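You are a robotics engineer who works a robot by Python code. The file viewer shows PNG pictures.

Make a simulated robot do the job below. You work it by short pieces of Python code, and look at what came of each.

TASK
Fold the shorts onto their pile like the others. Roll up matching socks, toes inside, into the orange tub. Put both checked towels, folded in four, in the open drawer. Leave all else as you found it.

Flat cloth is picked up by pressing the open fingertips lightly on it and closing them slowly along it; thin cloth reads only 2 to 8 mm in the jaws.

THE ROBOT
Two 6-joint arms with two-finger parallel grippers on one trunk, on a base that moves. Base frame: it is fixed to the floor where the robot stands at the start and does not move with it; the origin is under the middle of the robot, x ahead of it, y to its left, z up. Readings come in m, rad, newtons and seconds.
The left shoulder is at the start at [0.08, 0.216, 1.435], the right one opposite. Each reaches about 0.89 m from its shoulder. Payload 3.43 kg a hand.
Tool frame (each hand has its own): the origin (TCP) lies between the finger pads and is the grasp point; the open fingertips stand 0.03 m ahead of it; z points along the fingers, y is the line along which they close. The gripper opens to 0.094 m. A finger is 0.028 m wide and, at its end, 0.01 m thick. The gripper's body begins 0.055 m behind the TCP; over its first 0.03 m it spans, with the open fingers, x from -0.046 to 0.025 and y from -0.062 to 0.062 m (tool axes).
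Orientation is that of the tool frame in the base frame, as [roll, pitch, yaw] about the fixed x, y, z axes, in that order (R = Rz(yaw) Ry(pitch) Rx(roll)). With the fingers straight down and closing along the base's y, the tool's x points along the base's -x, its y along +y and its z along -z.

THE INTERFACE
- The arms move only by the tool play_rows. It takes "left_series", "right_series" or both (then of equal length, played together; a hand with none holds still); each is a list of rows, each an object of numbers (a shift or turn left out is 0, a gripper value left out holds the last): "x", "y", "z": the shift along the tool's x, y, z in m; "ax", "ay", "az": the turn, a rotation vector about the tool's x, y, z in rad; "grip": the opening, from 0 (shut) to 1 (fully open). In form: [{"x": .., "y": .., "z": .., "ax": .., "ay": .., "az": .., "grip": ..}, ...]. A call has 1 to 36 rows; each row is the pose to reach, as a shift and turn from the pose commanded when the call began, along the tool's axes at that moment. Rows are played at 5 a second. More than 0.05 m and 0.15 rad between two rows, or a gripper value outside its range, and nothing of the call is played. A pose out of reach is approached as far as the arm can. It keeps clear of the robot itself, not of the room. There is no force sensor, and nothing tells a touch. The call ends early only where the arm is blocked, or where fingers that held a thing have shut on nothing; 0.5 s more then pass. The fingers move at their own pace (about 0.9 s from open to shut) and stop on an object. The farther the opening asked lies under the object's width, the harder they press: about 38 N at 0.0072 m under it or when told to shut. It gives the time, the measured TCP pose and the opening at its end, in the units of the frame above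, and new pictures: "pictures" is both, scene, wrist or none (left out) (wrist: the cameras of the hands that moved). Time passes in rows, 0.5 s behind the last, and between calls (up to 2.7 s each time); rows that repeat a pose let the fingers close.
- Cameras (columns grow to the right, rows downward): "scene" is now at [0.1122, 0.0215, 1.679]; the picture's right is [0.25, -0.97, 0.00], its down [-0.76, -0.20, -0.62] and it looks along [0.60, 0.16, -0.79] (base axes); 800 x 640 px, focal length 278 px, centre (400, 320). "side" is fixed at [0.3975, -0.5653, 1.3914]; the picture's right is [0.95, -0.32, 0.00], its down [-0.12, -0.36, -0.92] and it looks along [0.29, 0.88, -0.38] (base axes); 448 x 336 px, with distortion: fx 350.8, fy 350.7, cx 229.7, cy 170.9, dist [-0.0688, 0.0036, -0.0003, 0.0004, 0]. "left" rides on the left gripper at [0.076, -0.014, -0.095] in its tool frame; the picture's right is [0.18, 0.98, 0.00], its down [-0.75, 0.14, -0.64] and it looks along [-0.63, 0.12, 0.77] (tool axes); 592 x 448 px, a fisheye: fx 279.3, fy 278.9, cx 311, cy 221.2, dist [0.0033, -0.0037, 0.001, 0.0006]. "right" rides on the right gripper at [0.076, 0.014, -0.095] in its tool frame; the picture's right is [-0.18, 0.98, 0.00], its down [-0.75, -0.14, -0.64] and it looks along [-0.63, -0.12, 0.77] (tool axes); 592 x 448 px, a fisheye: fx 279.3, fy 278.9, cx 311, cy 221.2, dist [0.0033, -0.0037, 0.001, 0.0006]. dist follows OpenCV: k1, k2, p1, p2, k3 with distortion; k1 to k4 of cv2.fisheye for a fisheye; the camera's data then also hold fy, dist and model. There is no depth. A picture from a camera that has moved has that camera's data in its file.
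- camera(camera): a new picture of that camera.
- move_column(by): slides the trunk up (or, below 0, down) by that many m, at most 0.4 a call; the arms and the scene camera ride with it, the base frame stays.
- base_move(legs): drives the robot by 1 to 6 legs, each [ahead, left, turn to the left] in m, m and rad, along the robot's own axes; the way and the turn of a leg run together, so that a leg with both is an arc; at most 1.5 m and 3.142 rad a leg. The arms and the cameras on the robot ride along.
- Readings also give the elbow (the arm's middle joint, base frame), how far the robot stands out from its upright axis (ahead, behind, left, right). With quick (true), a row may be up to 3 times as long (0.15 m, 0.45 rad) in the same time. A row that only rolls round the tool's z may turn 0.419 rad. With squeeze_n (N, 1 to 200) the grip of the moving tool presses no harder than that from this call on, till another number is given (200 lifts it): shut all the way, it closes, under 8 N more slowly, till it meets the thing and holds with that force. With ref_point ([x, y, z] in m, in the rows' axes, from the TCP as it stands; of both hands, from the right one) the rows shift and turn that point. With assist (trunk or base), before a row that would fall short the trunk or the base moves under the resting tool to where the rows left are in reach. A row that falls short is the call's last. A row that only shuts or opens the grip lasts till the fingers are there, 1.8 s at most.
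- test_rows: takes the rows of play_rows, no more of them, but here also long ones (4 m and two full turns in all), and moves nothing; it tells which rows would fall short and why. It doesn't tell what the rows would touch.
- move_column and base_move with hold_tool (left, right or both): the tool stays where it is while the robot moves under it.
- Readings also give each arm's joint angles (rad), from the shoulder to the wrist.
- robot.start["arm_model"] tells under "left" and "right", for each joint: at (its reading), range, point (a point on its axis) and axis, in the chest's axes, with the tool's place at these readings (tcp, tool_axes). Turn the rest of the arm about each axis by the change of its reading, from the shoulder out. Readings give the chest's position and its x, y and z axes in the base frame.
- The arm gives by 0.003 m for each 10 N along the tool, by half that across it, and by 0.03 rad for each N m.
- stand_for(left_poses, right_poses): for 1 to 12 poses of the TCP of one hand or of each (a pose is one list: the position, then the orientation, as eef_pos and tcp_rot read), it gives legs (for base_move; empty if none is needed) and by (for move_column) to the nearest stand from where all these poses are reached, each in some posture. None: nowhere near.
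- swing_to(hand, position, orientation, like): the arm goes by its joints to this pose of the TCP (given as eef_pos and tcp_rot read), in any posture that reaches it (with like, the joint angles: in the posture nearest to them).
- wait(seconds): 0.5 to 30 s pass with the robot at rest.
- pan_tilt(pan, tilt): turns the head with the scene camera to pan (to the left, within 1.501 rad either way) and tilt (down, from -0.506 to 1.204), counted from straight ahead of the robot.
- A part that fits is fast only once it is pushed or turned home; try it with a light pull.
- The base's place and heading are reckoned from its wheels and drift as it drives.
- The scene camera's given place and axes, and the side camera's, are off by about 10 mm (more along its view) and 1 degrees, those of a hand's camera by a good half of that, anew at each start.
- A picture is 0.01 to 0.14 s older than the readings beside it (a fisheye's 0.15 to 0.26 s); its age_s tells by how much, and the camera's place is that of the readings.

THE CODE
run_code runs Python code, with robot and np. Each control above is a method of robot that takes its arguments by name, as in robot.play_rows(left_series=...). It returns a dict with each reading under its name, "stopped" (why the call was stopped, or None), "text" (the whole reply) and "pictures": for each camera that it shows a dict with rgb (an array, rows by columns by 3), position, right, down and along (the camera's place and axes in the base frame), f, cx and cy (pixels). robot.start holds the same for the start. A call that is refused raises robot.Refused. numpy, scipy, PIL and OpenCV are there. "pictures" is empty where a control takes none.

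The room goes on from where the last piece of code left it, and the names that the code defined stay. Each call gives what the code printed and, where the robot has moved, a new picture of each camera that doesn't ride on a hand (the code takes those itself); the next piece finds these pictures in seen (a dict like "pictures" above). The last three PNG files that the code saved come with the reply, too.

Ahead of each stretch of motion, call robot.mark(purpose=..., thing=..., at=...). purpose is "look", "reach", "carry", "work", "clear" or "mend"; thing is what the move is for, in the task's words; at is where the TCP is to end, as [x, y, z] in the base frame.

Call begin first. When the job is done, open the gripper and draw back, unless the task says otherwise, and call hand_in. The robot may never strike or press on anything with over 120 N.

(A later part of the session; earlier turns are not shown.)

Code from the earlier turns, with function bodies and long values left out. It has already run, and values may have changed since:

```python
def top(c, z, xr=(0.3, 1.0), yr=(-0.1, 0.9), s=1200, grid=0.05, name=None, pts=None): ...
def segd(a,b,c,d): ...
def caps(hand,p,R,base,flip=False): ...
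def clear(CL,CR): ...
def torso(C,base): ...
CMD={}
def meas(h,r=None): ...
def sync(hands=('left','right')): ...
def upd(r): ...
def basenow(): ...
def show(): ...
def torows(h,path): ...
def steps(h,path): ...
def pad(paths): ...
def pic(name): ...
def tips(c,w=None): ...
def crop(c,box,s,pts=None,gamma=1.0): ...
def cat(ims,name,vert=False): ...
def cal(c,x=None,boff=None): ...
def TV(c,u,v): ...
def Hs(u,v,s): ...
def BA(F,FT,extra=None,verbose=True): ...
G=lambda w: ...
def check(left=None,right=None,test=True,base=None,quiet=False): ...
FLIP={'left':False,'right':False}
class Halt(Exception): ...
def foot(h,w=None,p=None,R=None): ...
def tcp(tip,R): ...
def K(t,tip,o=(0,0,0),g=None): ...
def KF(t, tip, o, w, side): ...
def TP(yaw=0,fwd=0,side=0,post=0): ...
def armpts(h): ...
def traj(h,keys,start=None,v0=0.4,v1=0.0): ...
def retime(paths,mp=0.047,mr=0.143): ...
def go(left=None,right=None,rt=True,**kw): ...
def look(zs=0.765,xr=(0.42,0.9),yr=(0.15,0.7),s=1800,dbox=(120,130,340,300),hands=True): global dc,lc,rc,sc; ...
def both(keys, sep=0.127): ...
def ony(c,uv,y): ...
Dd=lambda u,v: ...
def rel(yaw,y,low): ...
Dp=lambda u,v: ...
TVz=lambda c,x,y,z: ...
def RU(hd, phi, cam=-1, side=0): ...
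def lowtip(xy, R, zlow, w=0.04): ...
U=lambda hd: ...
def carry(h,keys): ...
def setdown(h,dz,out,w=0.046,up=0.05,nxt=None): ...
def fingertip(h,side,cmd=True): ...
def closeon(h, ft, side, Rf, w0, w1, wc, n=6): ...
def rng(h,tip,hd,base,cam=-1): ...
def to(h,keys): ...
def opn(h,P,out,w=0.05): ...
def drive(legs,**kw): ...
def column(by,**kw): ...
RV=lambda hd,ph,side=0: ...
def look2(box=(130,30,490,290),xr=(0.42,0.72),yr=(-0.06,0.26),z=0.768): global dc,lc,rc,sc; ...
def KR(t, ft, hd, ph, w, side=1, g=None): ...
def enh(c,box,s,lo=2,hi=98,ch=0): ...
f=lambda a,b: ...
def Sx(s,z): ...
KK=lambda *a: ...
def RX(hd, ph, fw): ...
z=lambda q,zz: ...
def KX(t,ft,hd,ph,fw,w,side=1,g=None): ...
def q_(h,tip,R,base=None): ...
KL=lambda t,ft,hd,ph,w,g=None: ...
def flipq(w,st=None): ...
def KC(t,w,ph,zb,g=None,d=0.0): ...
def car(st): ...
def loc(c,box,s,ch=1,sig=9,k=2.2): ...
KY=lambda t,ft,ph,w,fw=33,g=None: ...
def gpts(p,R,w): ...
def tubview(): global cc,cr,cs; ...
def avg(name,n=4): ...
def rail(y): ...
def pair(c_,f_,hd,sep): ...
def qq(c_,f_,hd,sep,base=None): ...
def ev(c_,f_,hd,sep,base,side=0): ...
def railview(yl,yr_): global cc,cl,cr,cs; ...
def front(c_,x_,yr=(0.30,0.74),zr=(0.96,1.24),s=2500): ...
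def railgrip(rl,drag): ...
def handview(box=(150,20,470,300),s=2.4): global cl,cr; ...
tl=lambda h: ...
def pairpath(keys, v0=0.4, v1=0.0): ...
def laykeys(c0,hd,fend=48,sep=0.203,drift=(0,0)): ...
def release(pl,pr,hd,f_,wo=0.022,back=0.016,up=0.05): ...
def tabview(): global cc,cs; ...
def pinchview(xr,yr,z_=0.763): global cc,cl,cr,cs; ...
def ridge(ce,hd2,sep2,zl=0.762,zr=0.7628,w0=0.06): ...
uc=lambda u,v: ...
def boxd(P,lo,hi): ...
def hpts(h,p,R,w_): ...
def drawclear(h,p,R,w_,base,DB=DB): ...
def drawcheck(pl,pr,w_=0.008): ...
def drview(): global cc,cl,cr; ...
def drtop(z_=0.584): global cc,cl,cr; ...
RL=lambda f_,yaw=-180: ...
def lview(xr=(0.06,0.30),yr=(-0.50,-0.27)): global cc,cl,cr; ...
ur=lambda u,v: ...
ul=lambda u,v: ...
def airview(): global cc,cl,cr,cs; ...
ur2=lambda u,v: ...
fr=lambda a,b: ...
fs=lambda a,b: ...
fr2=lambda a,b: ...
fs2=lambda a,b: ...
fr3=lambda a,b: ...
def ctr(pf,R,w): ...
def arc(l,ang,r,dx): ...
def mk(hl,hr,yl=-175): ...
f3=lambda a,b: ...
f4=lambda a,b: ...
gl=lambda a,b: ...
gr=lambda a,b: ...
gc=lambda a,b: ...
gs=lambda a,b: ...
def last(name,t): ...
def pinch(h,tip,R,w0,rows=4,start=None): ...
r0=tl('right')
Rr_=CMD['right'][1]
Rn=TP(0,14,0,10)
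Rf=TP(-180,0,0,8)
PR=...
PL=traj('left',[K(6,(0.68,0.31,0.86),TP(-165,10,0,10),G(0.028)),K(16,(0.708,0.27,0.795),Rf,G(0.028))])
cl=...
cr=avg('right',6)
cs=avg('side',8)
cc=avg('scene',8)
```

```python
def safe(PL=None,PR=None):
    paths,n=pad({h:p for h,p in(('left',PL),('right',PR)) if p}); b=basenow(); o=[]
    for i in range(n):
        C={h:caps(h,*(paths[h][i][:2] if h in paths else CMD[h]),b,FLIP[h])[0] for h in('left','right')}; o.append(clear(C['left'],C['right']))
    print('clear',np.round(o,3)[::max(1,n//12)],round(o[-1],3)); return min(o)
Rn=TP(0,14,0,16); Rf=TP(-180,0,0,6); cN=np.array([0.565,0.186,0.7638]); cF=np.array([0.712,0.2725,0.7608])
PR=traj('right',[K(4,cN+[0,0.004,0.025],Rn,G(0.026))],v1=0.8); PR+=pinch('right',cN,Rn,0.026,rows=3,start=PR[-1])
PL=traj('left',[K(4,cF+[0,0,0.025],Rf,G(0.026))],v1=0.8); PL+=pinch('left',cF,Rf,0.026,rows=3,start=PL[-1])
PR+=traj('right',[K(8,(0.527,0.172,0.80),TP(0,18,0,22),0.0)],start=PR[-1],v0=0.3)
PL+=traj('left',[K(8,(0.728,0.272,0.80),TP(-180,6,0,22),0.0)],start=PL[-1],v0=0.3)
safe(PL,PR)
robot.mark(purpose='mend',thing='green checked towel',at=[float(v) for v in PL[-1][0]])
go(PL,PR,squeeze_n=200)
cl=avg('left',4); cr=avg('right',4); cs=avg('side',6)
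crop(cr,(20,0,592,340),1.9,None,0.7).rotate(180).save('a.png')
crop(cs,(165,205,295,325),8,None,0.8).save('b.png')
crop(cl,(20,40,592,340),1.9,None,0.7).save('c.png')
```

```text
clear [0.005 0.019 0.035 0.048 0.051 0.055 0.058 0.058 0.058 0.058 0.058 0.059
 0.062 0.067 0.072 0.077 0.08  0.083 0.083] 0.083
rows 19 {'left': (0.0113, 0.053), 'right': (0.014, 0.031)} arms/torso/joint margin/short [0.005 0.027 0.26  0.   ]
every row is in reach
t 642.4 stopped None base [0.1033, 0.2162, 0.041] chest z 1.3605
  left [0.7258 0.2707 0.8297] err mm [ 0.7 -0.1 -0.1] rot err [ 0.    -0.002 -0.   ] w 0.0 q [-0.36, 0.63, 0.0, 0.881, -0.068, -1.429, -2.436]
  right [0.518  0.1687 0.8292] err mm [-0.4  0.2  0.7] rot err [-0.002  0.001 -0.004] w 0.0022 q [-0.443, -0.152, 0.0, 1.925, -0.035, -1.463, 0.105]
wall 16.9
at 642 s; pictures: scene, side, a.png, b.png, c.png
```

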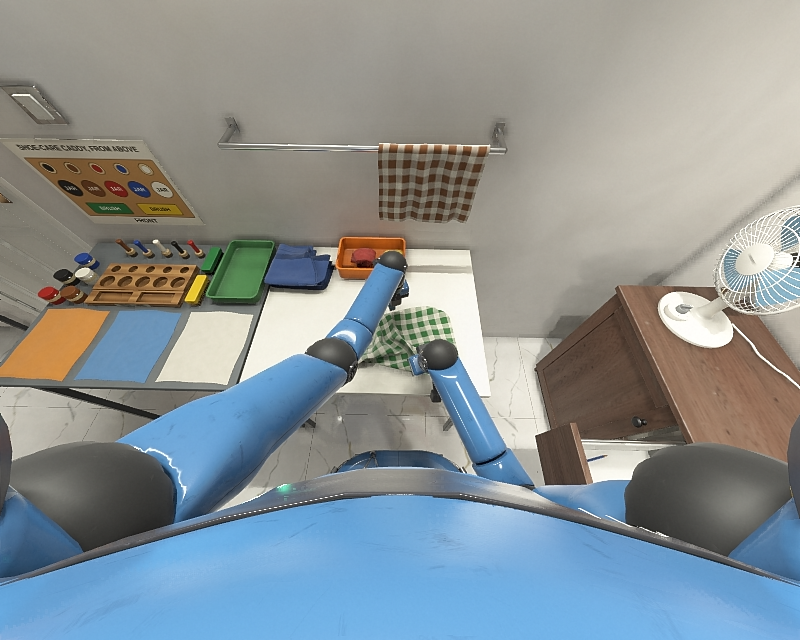

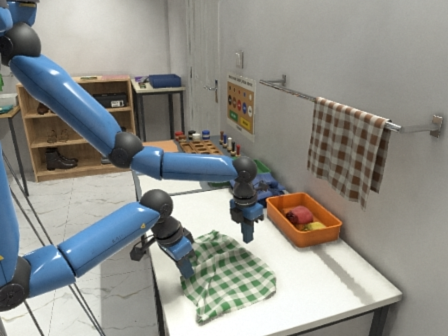

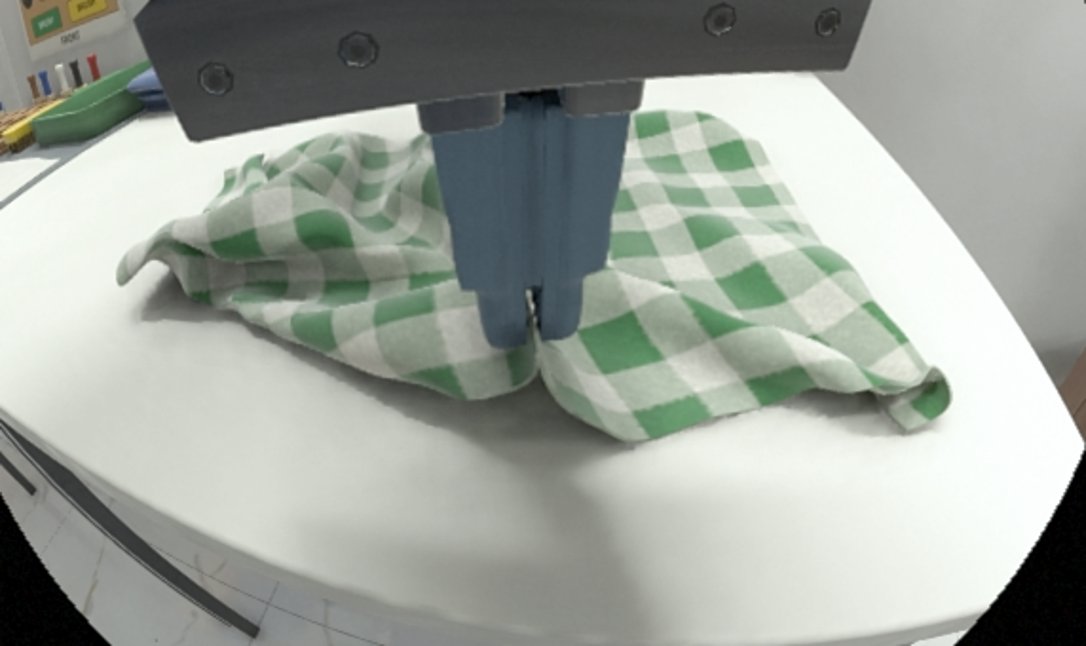

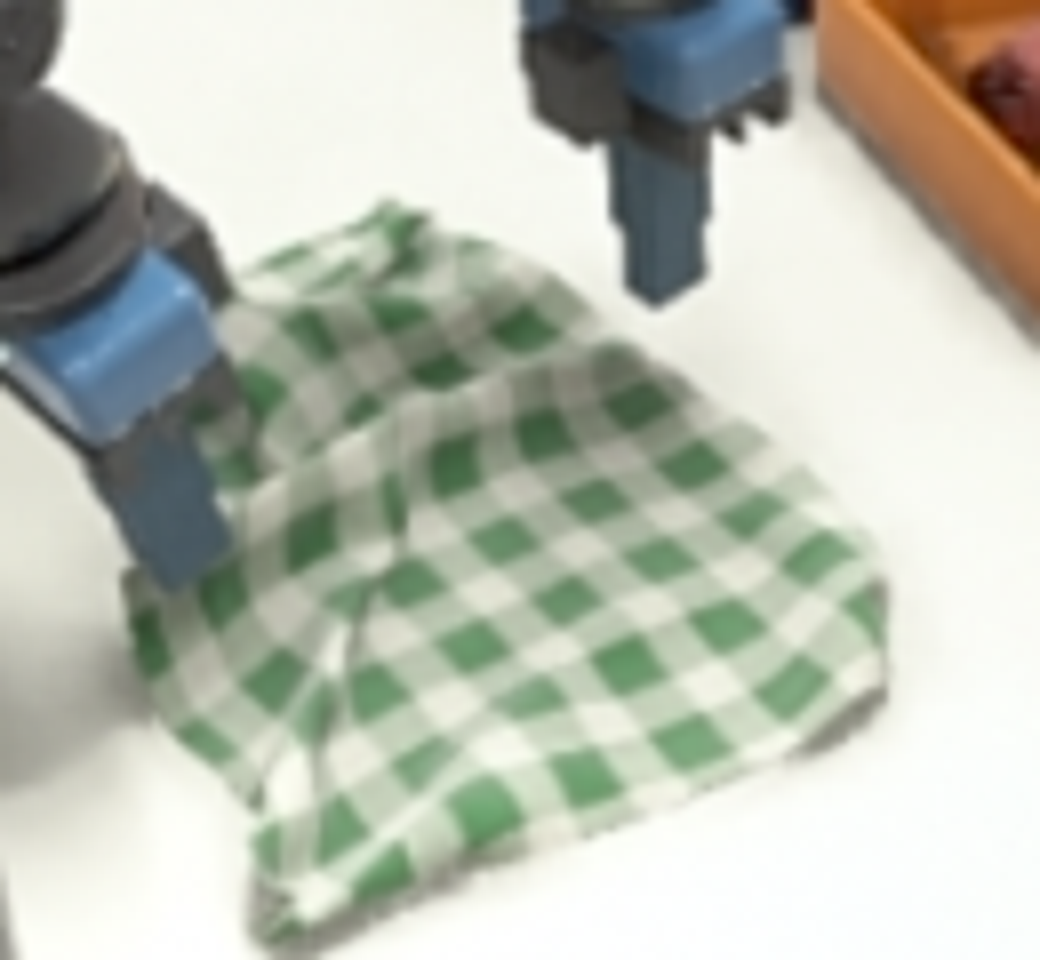

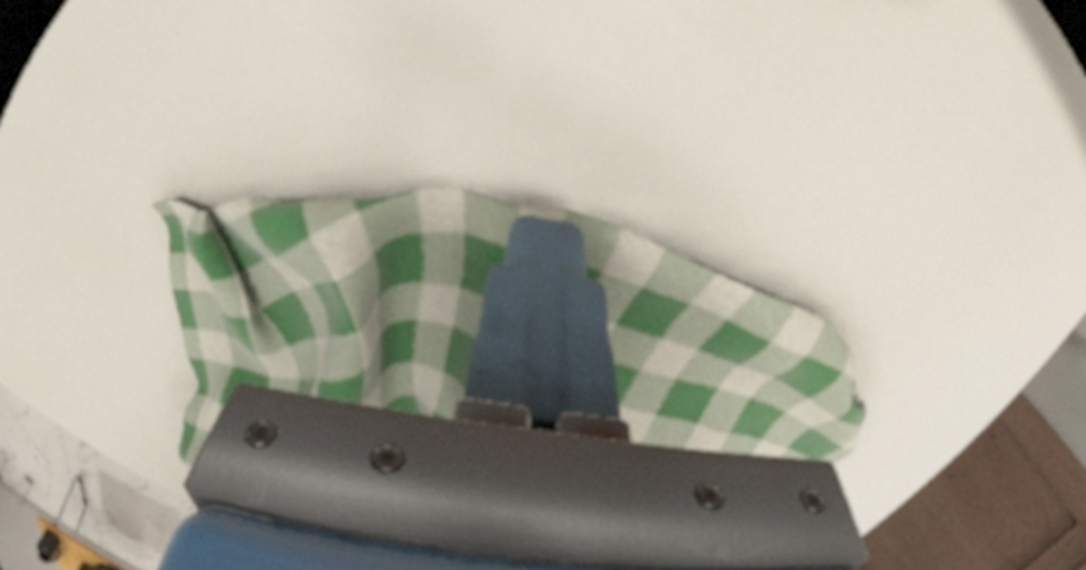

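```python
cc=avg('scene',6)
top(cal(cl),0.763,(0.60,0.80),(0.06,0.44),s=3000,grid=0.02,name='a.png',pts=foot('left'))
top(cal(cc),0.763,(0.48,0.80),(0.02,0.40),s=2800,grid=0.02,name='b.png')
```

```text
at 642 s; pictures: a.png, b.png
```

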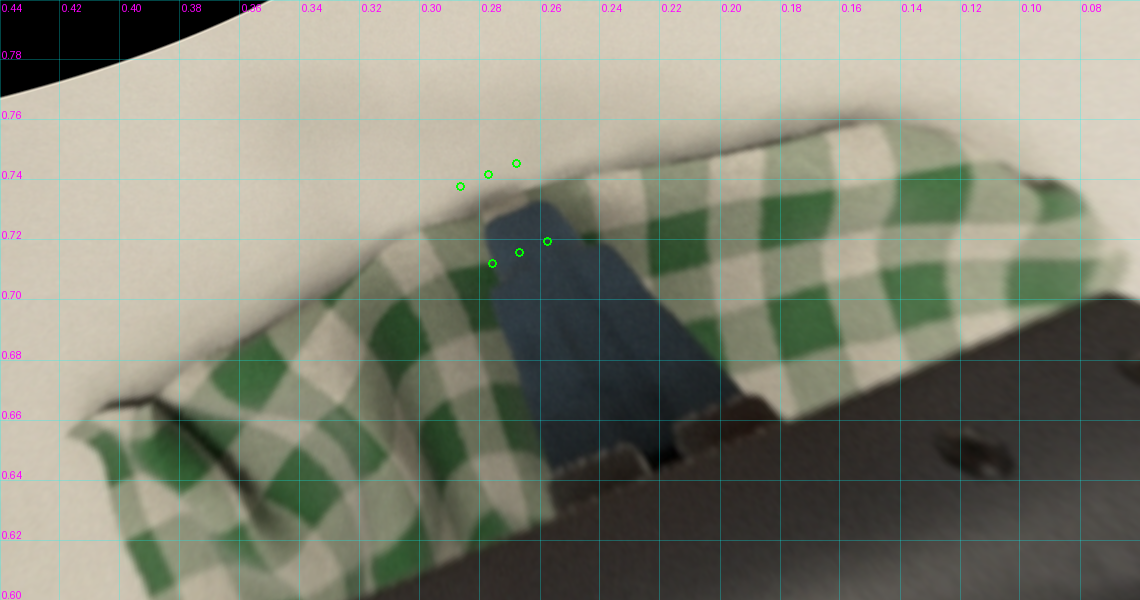

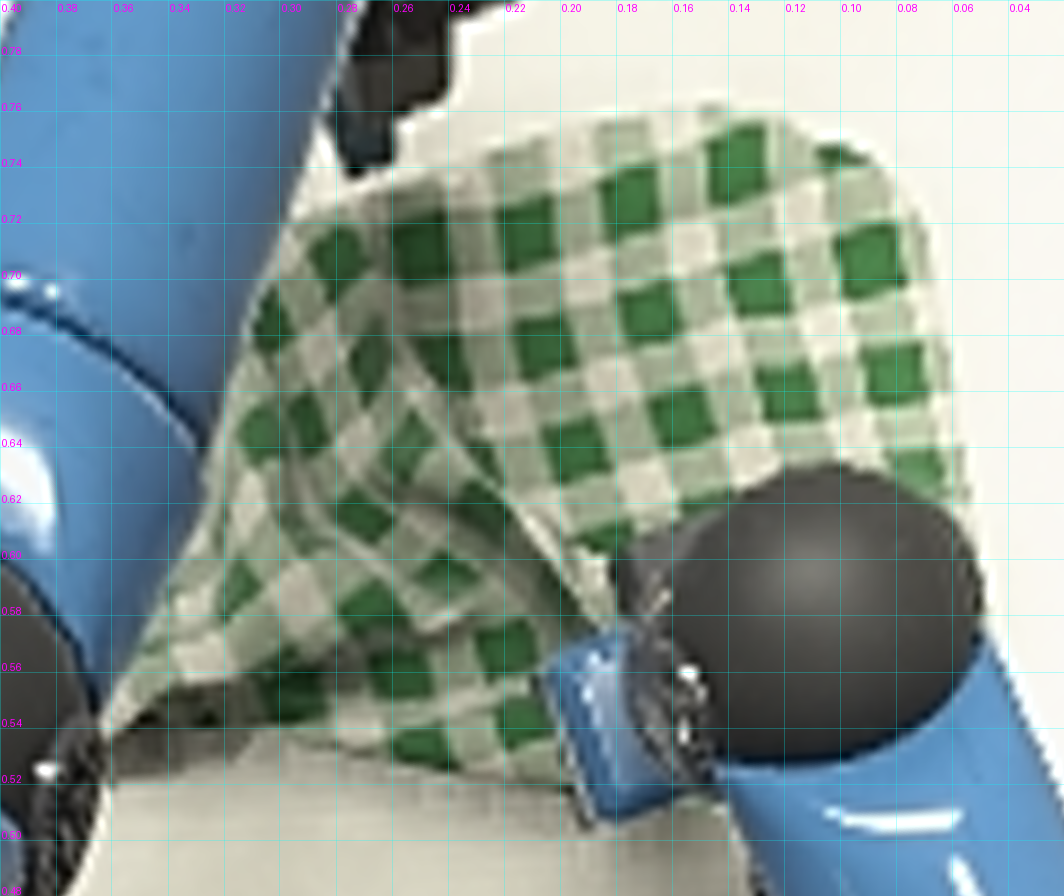

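```python
Rf=TP(-180,3,0,16); cF=np.array([0.710,0.2695,0.7604])
PL=traj('left',[K(3,cF+[0.004,0,0.022],Rf,G(0.04))],v1=0.8); PL+=pinch('left',cF,Rf,0.04,rows=3,start=PL[-1])
PL+=traj('left',[K(6,(0.735,0.277,0.802),TP(-180,8,0,24),0.0)],start=PL[-1],v0=0.3)
robot.mark(purpose='mend',thing='green checked towel',at=[float(v) for v in PL[-1][0]])
go(PL,squeeze_n=200)
cl=avg('left',4); cr=avg('right',4); cs=avg('side',6); cc=avg('scene',6)
top(cal(cc),0.785,(0.48,0.80),(0.02,0.40),s=2800,grid=0.02,name='a.png')
crop(cs,(165,205,295,325),8,None,0.8).save('b.png')
crop(cl,(20,40,592,340),1.9,None,0.7).save('c.png')
```

```text
rows 19 {'left': (0.0111, 0.046)} arms/torso/joint margin/short [0.082 0.153 0.455 0.   ]
every row is in reach
t 653.6 stopped None base [0.1033, 0.2162, 0.041] chest z 1.3605
  left [0.7285 0.274  0.8303] err mm [-2.7 -1.3 -1.4] rot err [-0.002  0.013  0.001] w 0.0045 q [-0.36, 0.628, 0.0, 0.885, -0.089, -1.422, -2.398]
  right [0.5204 0.1698 0.8301] err mm [2.  1.3 1.6] rot err [ 0.004 -0.01  -0.004] w 0.0022 q [-0.443, -0.15, 0.0, 1.925, -0.035, -1.452, 0.105]
wall 36.4
at 654 s; pictures: scene, side, a.png, b.png, c.png
```

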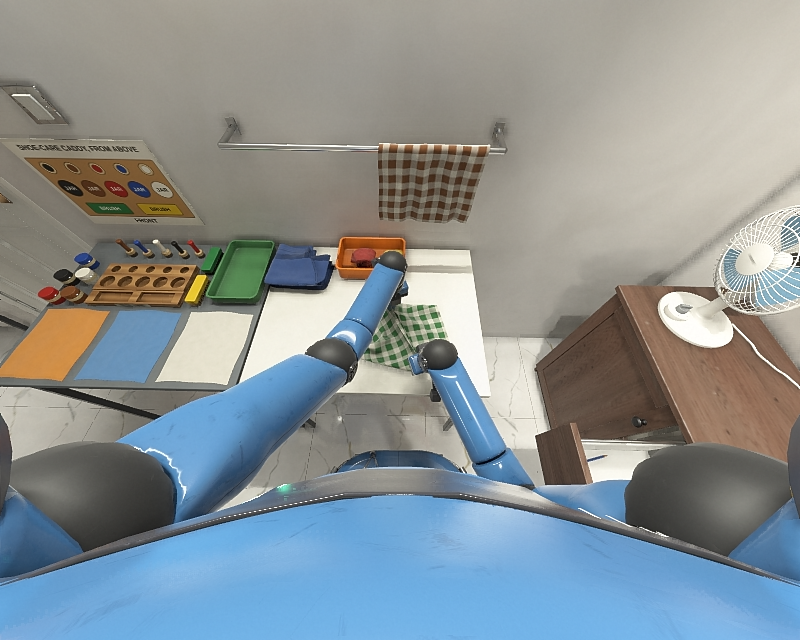

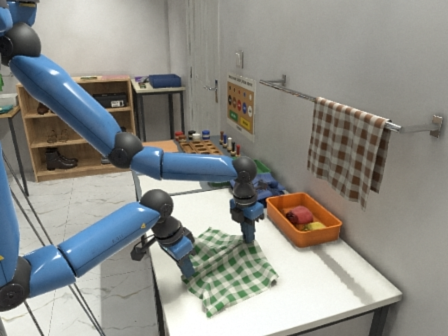

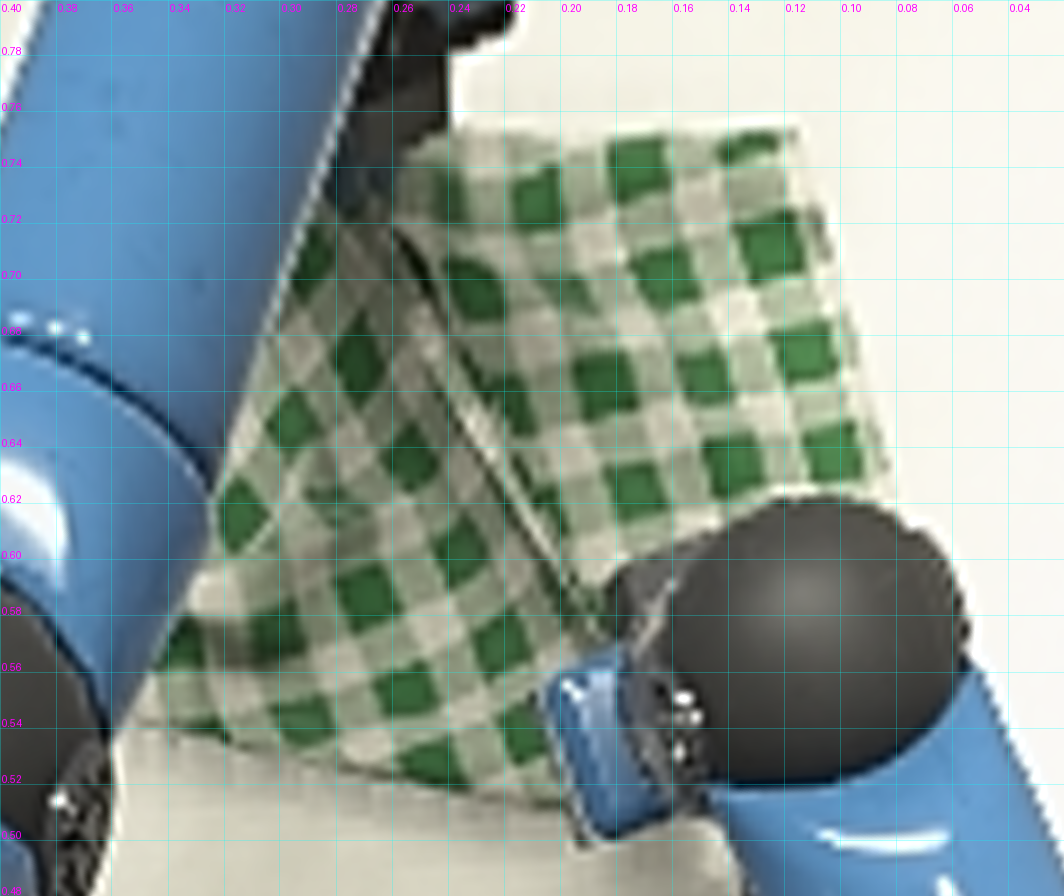

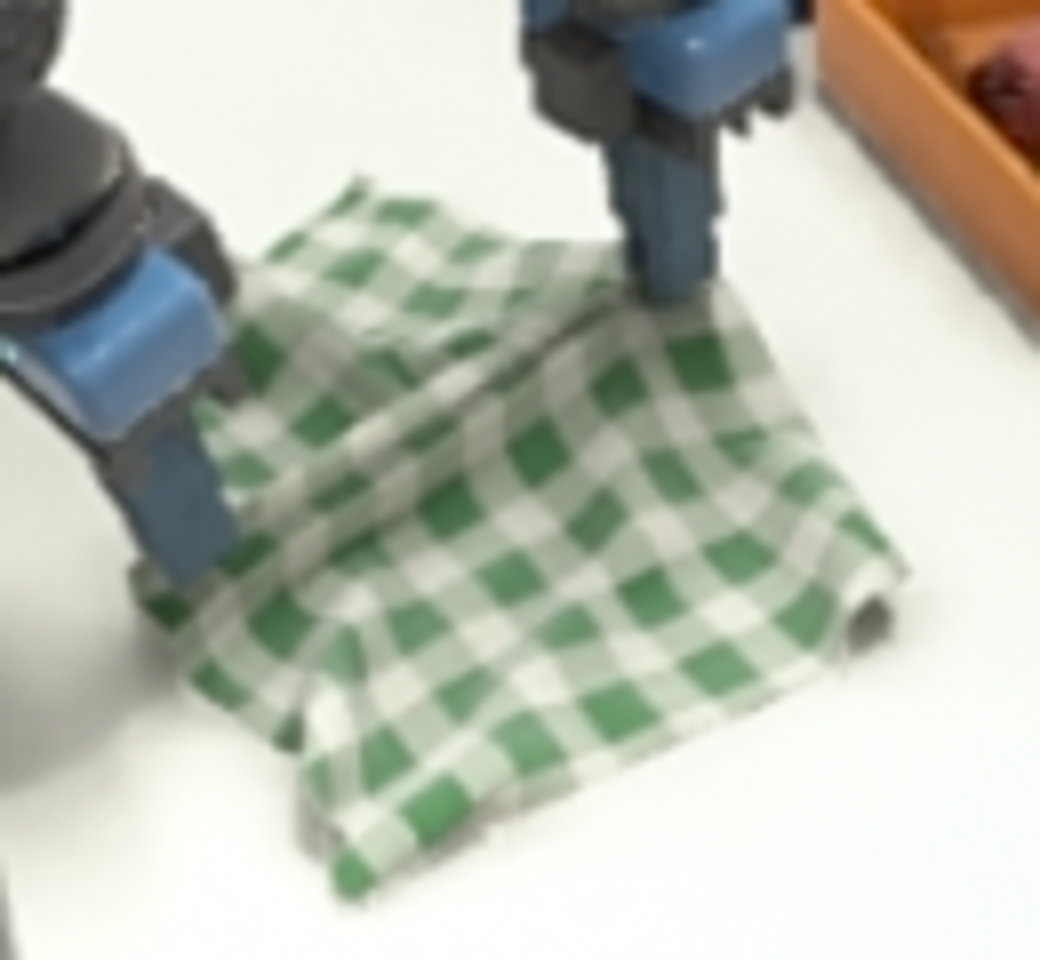

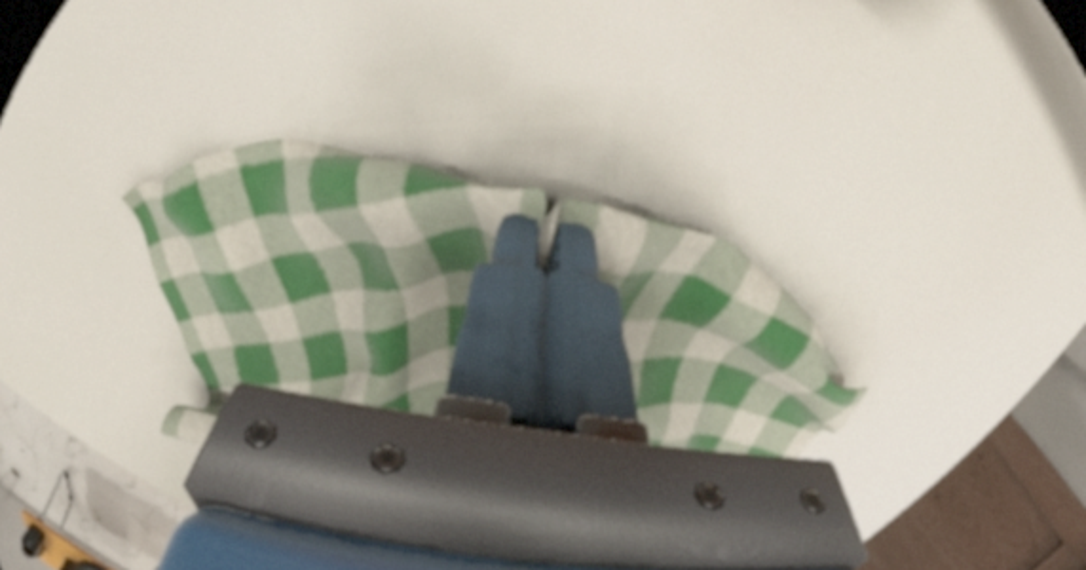

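```python
l0,r0=tl('left'),tl('right'); c_=(l0+r0)/2; dv=(l0-r0)/np.linalg.norm(l0-r0)
ks={'left':[K(4,c_+dv*0.112+[0,0,0.035],TP(-180,6,0,25),0.0)],'right':[K(4,c_-dv*0.112+[0,0,0.035],TP(0,14,0,24),0.0)]}
for t,cc_,f_,hd in [(10,(0.66,0.205,0.925),14,-56),(18,(0.73,0.172,1.0),40,-44)]:
    P_=pair(cc_,f_,hd,0.223)
    for h in ks: ks[h].append(K(t,P_[h][0],P_[h][1],0.0))
PL,PR=traj('left',ks['left']),traj('right',ks['right']); safe(PL,PR); check(PL,PR)
kk=laykeys((0.752,0.151),-40,34,sep=0.223)
for t,cc_,f_,hd,sep,g in kk:
    P_=pair(cc_,f_,hd,sep); C={h:caps(h,tcp(*P_[h]),P_[h][1],basenow(),FLIP[h]) for h in P_}
    print(t,np.round(cc_,3),round(clear(C['left'][0],C['right'][0]),3),[(round(torso(C[h][0],basenow()),3),round(C[h][2],3),round(C[h][3],2)) for h in C])
```

```text
clear [0.081 0.077 0.073 0.07  0.066 0.062 0.058 0.055 0.054 0.055 0.057 0.06
 0.064 0.067 0.071 0.074 0.076 0.076] 0.076
rows 18 {'left': (0.0168, 0.084), 'right': (0.019, 0.083)} arms/torso/joint margin/short [ 0.054  0.027 -0.105  0.   ]
right hand would fall short: row 9, 10, 11, 12, 13, 14 (row 9: joint 5 at its end (1 is at the shoulder); short by 0.016 m and 0.07 rad; another posture of the arm reaches the last pose; with assist the robot looks for a place from which the rows are in reach)
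3 [0.752 0.151 0.975] 0.085 [(np.float64(0.151), 0, np.float64(0.8)), (np.float64(0.055), 0, np.float64(0.35))]
6 [0.714 0.183 0.935] 0.078 [(np.float64(0.122), 0, np.float64(0.81)), (np.float64(0.033), 0, np.float64(0.36))]
10 [0.659 0.229 0.865] 0.066 [(np.float64(0.084), 0, np.float64(0.68)), (np.float64(0.019), 0, np.float64(0.38))]
14 [0.61  0.27  0.802] 0.06 [(np.float64(0.074), 0, np.float64(0.67)), (np.float64(0.015), 0, np.float64(0.37))]
18 [0.58  0.295 0.772] 0.05 [(np.float64(0.06), 0, np.float64(0.56)), (np.float64(0.007), 0, np.float64(0.39))]
at 654 s; pictures: scene, side
```

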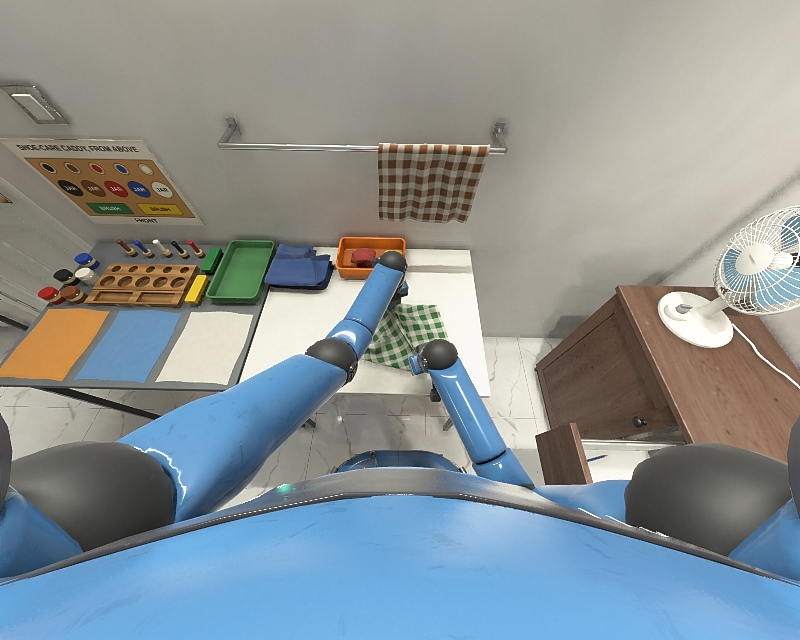

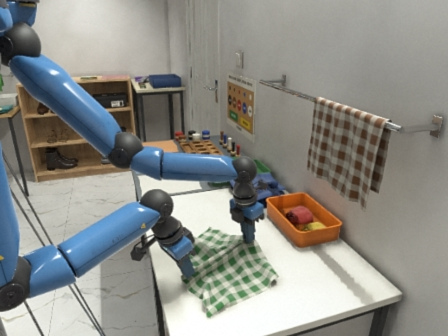

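```python
ks={'left':[K(4,c_+dv*0.112+[0.004,0,0.035],TP(-176,8,-4,25),0.0)],'right':[K(4,c_-dv*0.112+[0.004,0,0.035],TP(4,19,-4,24),0.0)]}
for t,cc_,f_,hd,sd in [(10,(0.67,0.195,0.915),26,-50,10),(18,(0.733,0.15,1.0),44,-42,0)]:
    P_=pair(cc_,f_,hd,0.223)
    for h in ks: ks[h].append(K(t,P_[h][0],TP(-90 if h=='left' else 90,f_,sd,hd),0.0))
PL,PR=traj('left',ks['left']),traj('right',ks['right']); safe(PL,PR)
if check(PL,PR):
    robot.mark(purpose='work',thing='green checked towel',at=[float(v) for v in PL[-1][0]])
    go(PL,PR)
    cr=avg('right',3); cs=avg('side',4); cl=avg('left',2); cc=avg('scene',4)
    crop(cc,(360,220,480,350),7,None,0.7).save('a.png')
    crop(cs,(190,140,330,300),6,None,0.8).save('b.png')
    cat([crop(cl,(0,0,592,448),1.5,None,0.7),crop(cr,(0,0,592,448),1.5,None,0.7)],'c.png')
```

```text
clear [0.083 0.08  0.077 0.074 0.072 0.07  0.068 0.068 0.07  0.071 0.074 0.076
 0.078 0.08  0.082 0.083 0.083 0.084] 0.084
rows 18 {'left': (0.0161, 0.078), 'right': (0.0195, 0.075)} arms/torso/joint margin/short [0.068 0.027 0.176 0.   ]
every row is in reach
rows 18 {'left': (0.0161, 0.078), 'right': (0.0195, 0.075)} arms/torso/joint margin/short [0.068 0.027 0.176 0.   ]
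every row is in reach
t 657.8 stopped None base [0.1033, 0.2162, 0.041] chest z 1.3605
  left [0.7918 0.2461 1.0214] err mm [-0.3 -0.7 -0.2] rot err [ 0.002 -0.001  0.002] w 0.0043 q [-0.227, 0.534, 0.0, 1.477, 0.379, -1.339, -2.077]
  right [0.6431 0.0812 1.0221] err mm [0.2 0.1 0.5] rot err [-0.001  0.002 -0.   ] w 0.0022 q [-0.419, 0.194, 0.0, 2.009, -0.724, -1.796, -0.695]
wall 22.7
at 659 s; pictures: scene, side, a.png, b.png, c.png
```

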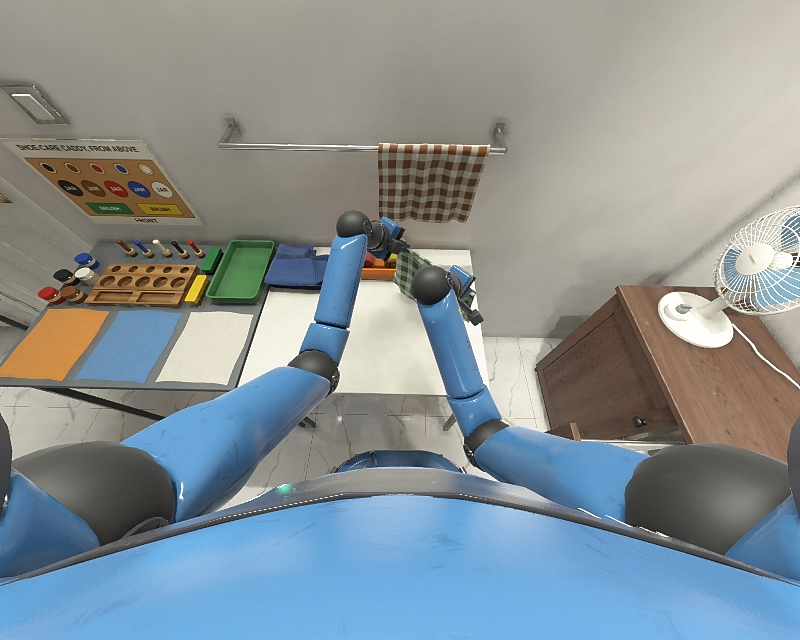

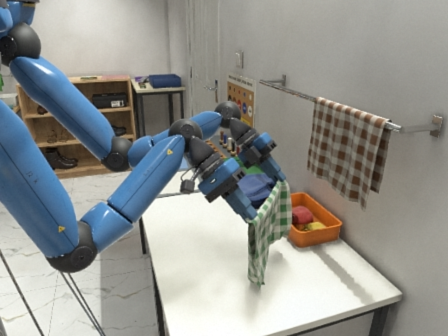

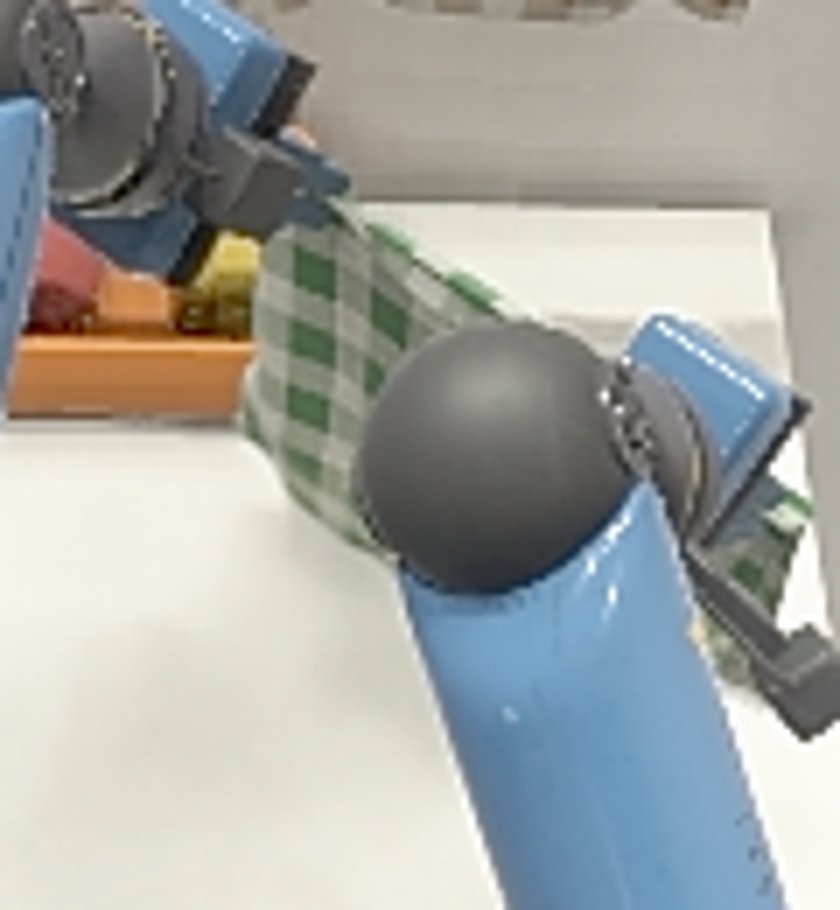

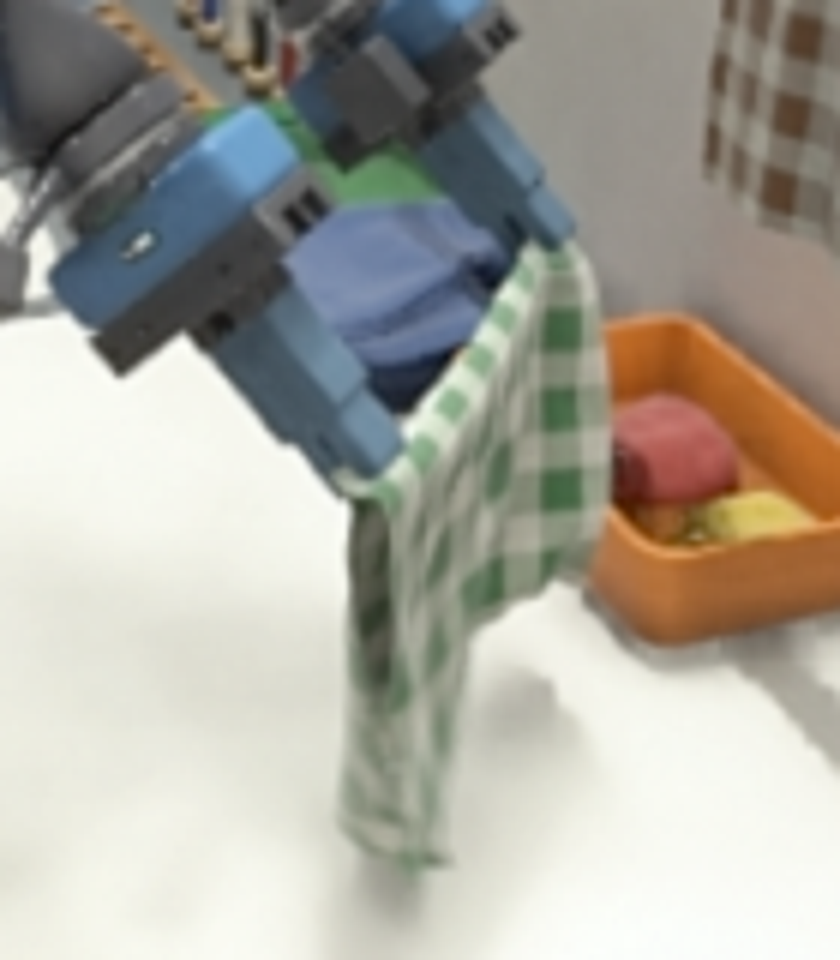

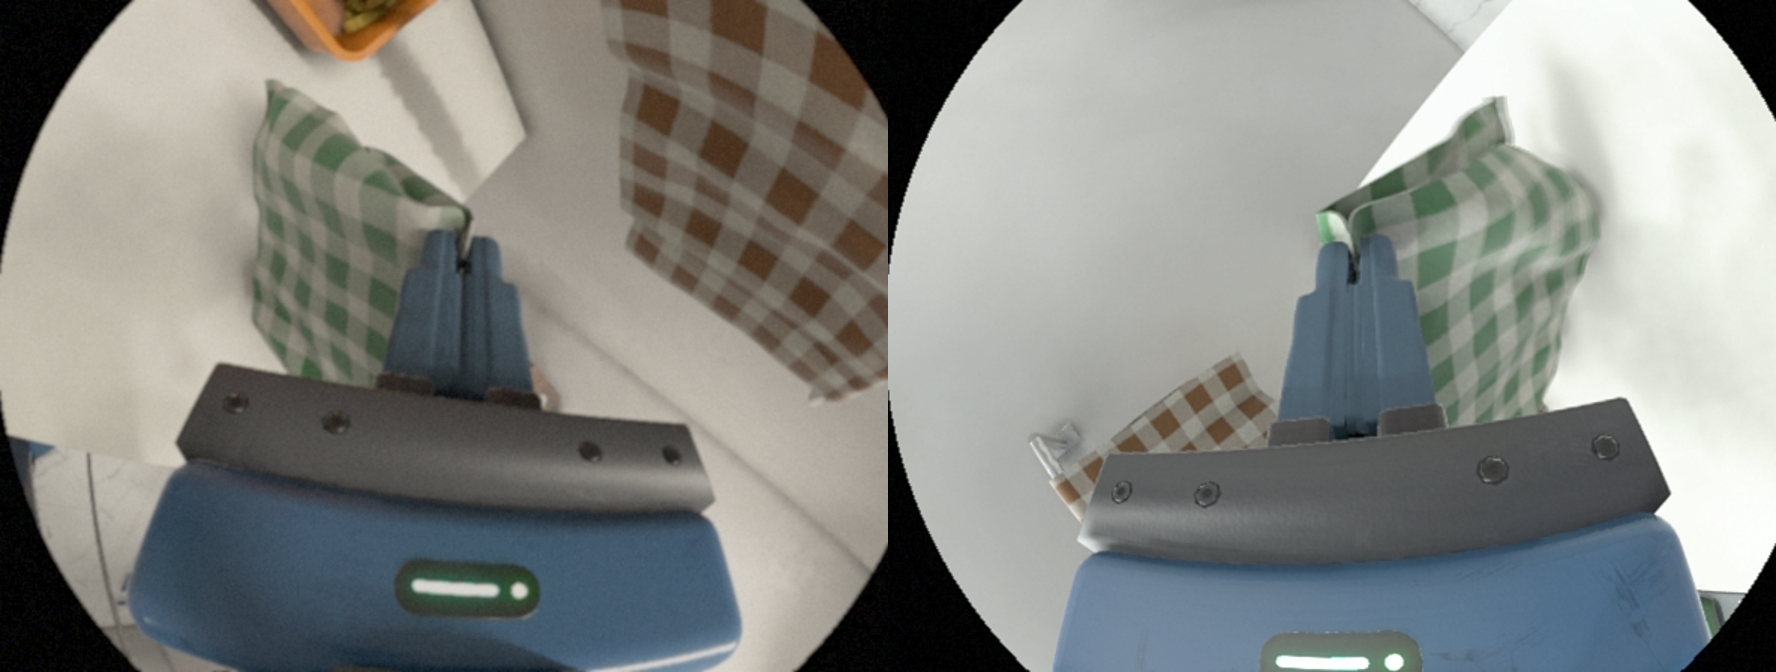

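```python
cr=avg('right',6); cs=avg('side',10)
crop(cr,(275,50,490,290),4.6,None,0.7).save('a.png')
crop(cs,(235,205,280,295),11,None,0.8).save('b.png')
```

```text
at 659 s; pictures: a.png, b.png
```

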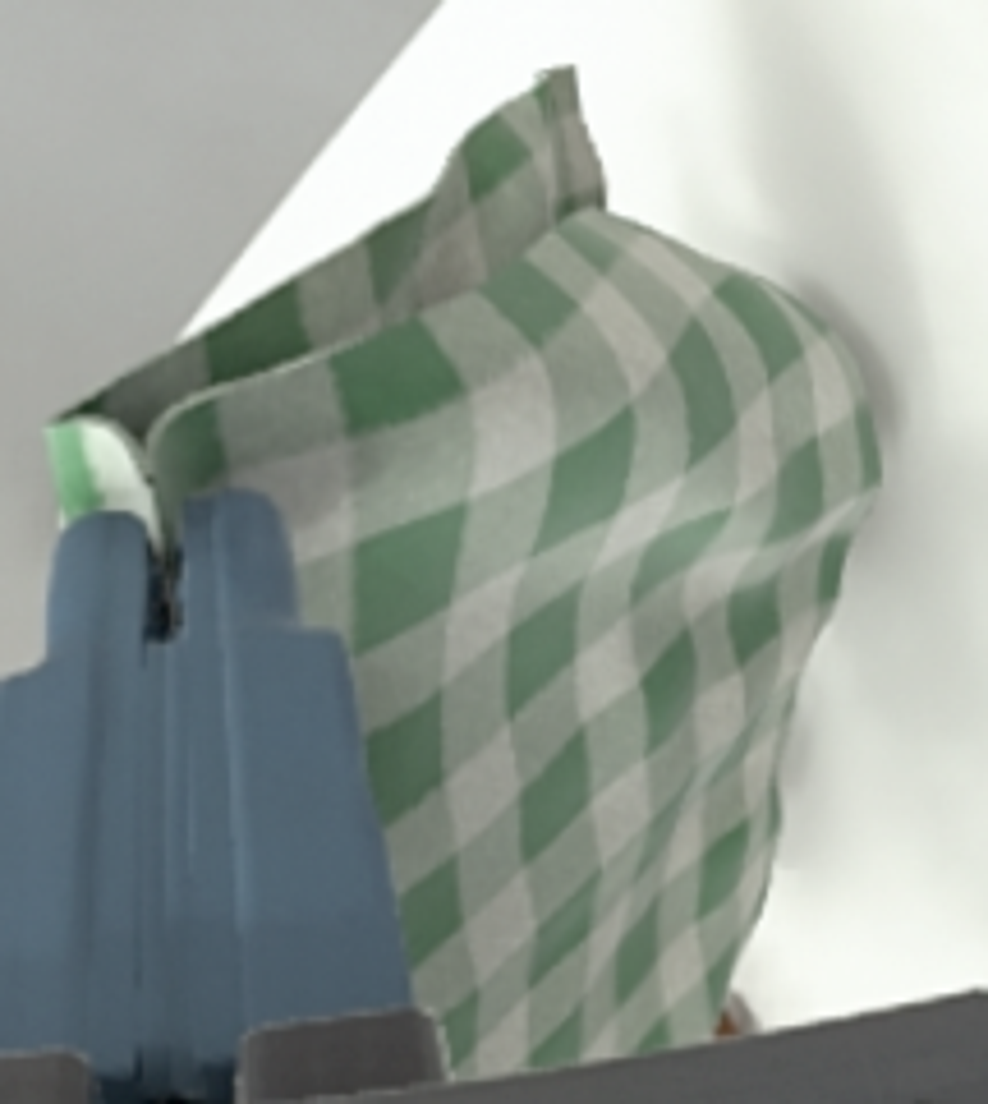

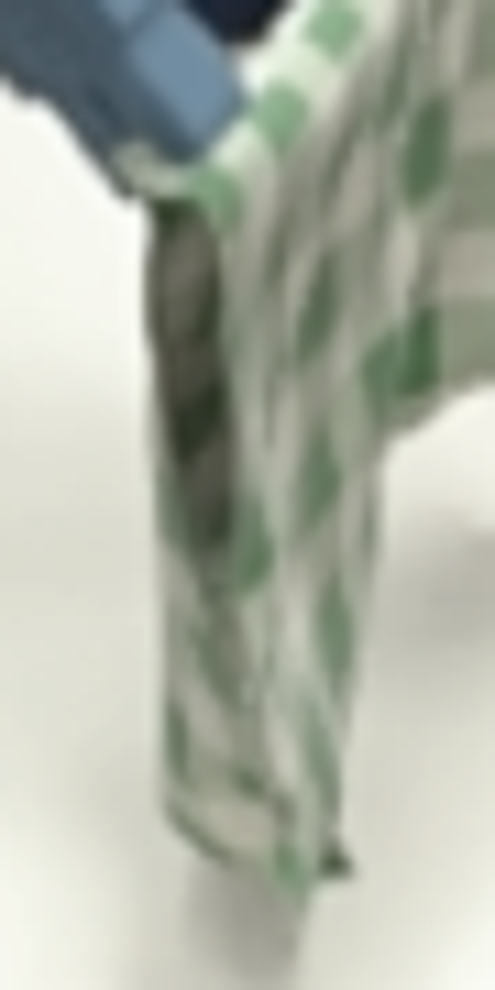

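```python
uu=np.array([np.cos(np.radians(-42)),np.sin(np.radians(-42)),0])
seq=[(0.0,0.03),(-0.01,0.08),(-0.045,0.0),(-0.045,0.0),(0.0,0.08),(-0.045,0.0),(-0.045,0.0),(-0.03,0.005),(-0.015,0.005)]
P2={h:[(CMD[h][0]+uu*a_+[0,0,b_],CMD[h][1],0.0) for a_,b_ in seq] for h in('left','right')}
safe(P2['left'],P2['right'])
robot.mark(purpose='mend',thing='green checked towel',at=[float(v) for v in P2['right'][-1][0]])
go(P2['left'],P2['right'],rt=False,quick=True)
cr=avg('right',4); cs=avg('side',6); cl=avg('left',3)
cat([crop(cl,(130,20,400,290),3.2,None,0.7),crop(cr,(250,20,520,290),3.2,None,0.7)],'a.png')
crop(cs,(200,150,320,300),6,None,0.8).save('b.png')
```

```text
clear [0.086 0.089 0.08  0.08  0.09  0.08  0.08  0.082 0.083] 0.083
rows 9 {'left': (0.0918, 0.0), 'right': (0.0918, 0.0)} arms/torso/joint margin/short [0.08  0.039 0.025 0.   ]
every row is in reach
t 661.3 stopped None base [0.1034, 0.2161, 0.041] chest z 1.3605
  left [0.7808 0.2571 1.0269] err mm [-0.2  0.3  0.3] rot err [-0.001  0.002  0.   ] w 0.0043 q [-0.209, 0.508, 0.0, 1.539, 0.391, -1.381, -2.077]
  right [0.6314 0.0922 1.0285] err mm [-0.4  1.1  1.9] rot err [ 0.002 -0.     0.002] w 0.0022 q [-0.456, 0.188, 0.0, 2.04, -0.742, -1.831, -0.686]
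wall 11.2
at 662 s; pictures: scene, side, a.png, b.png
```

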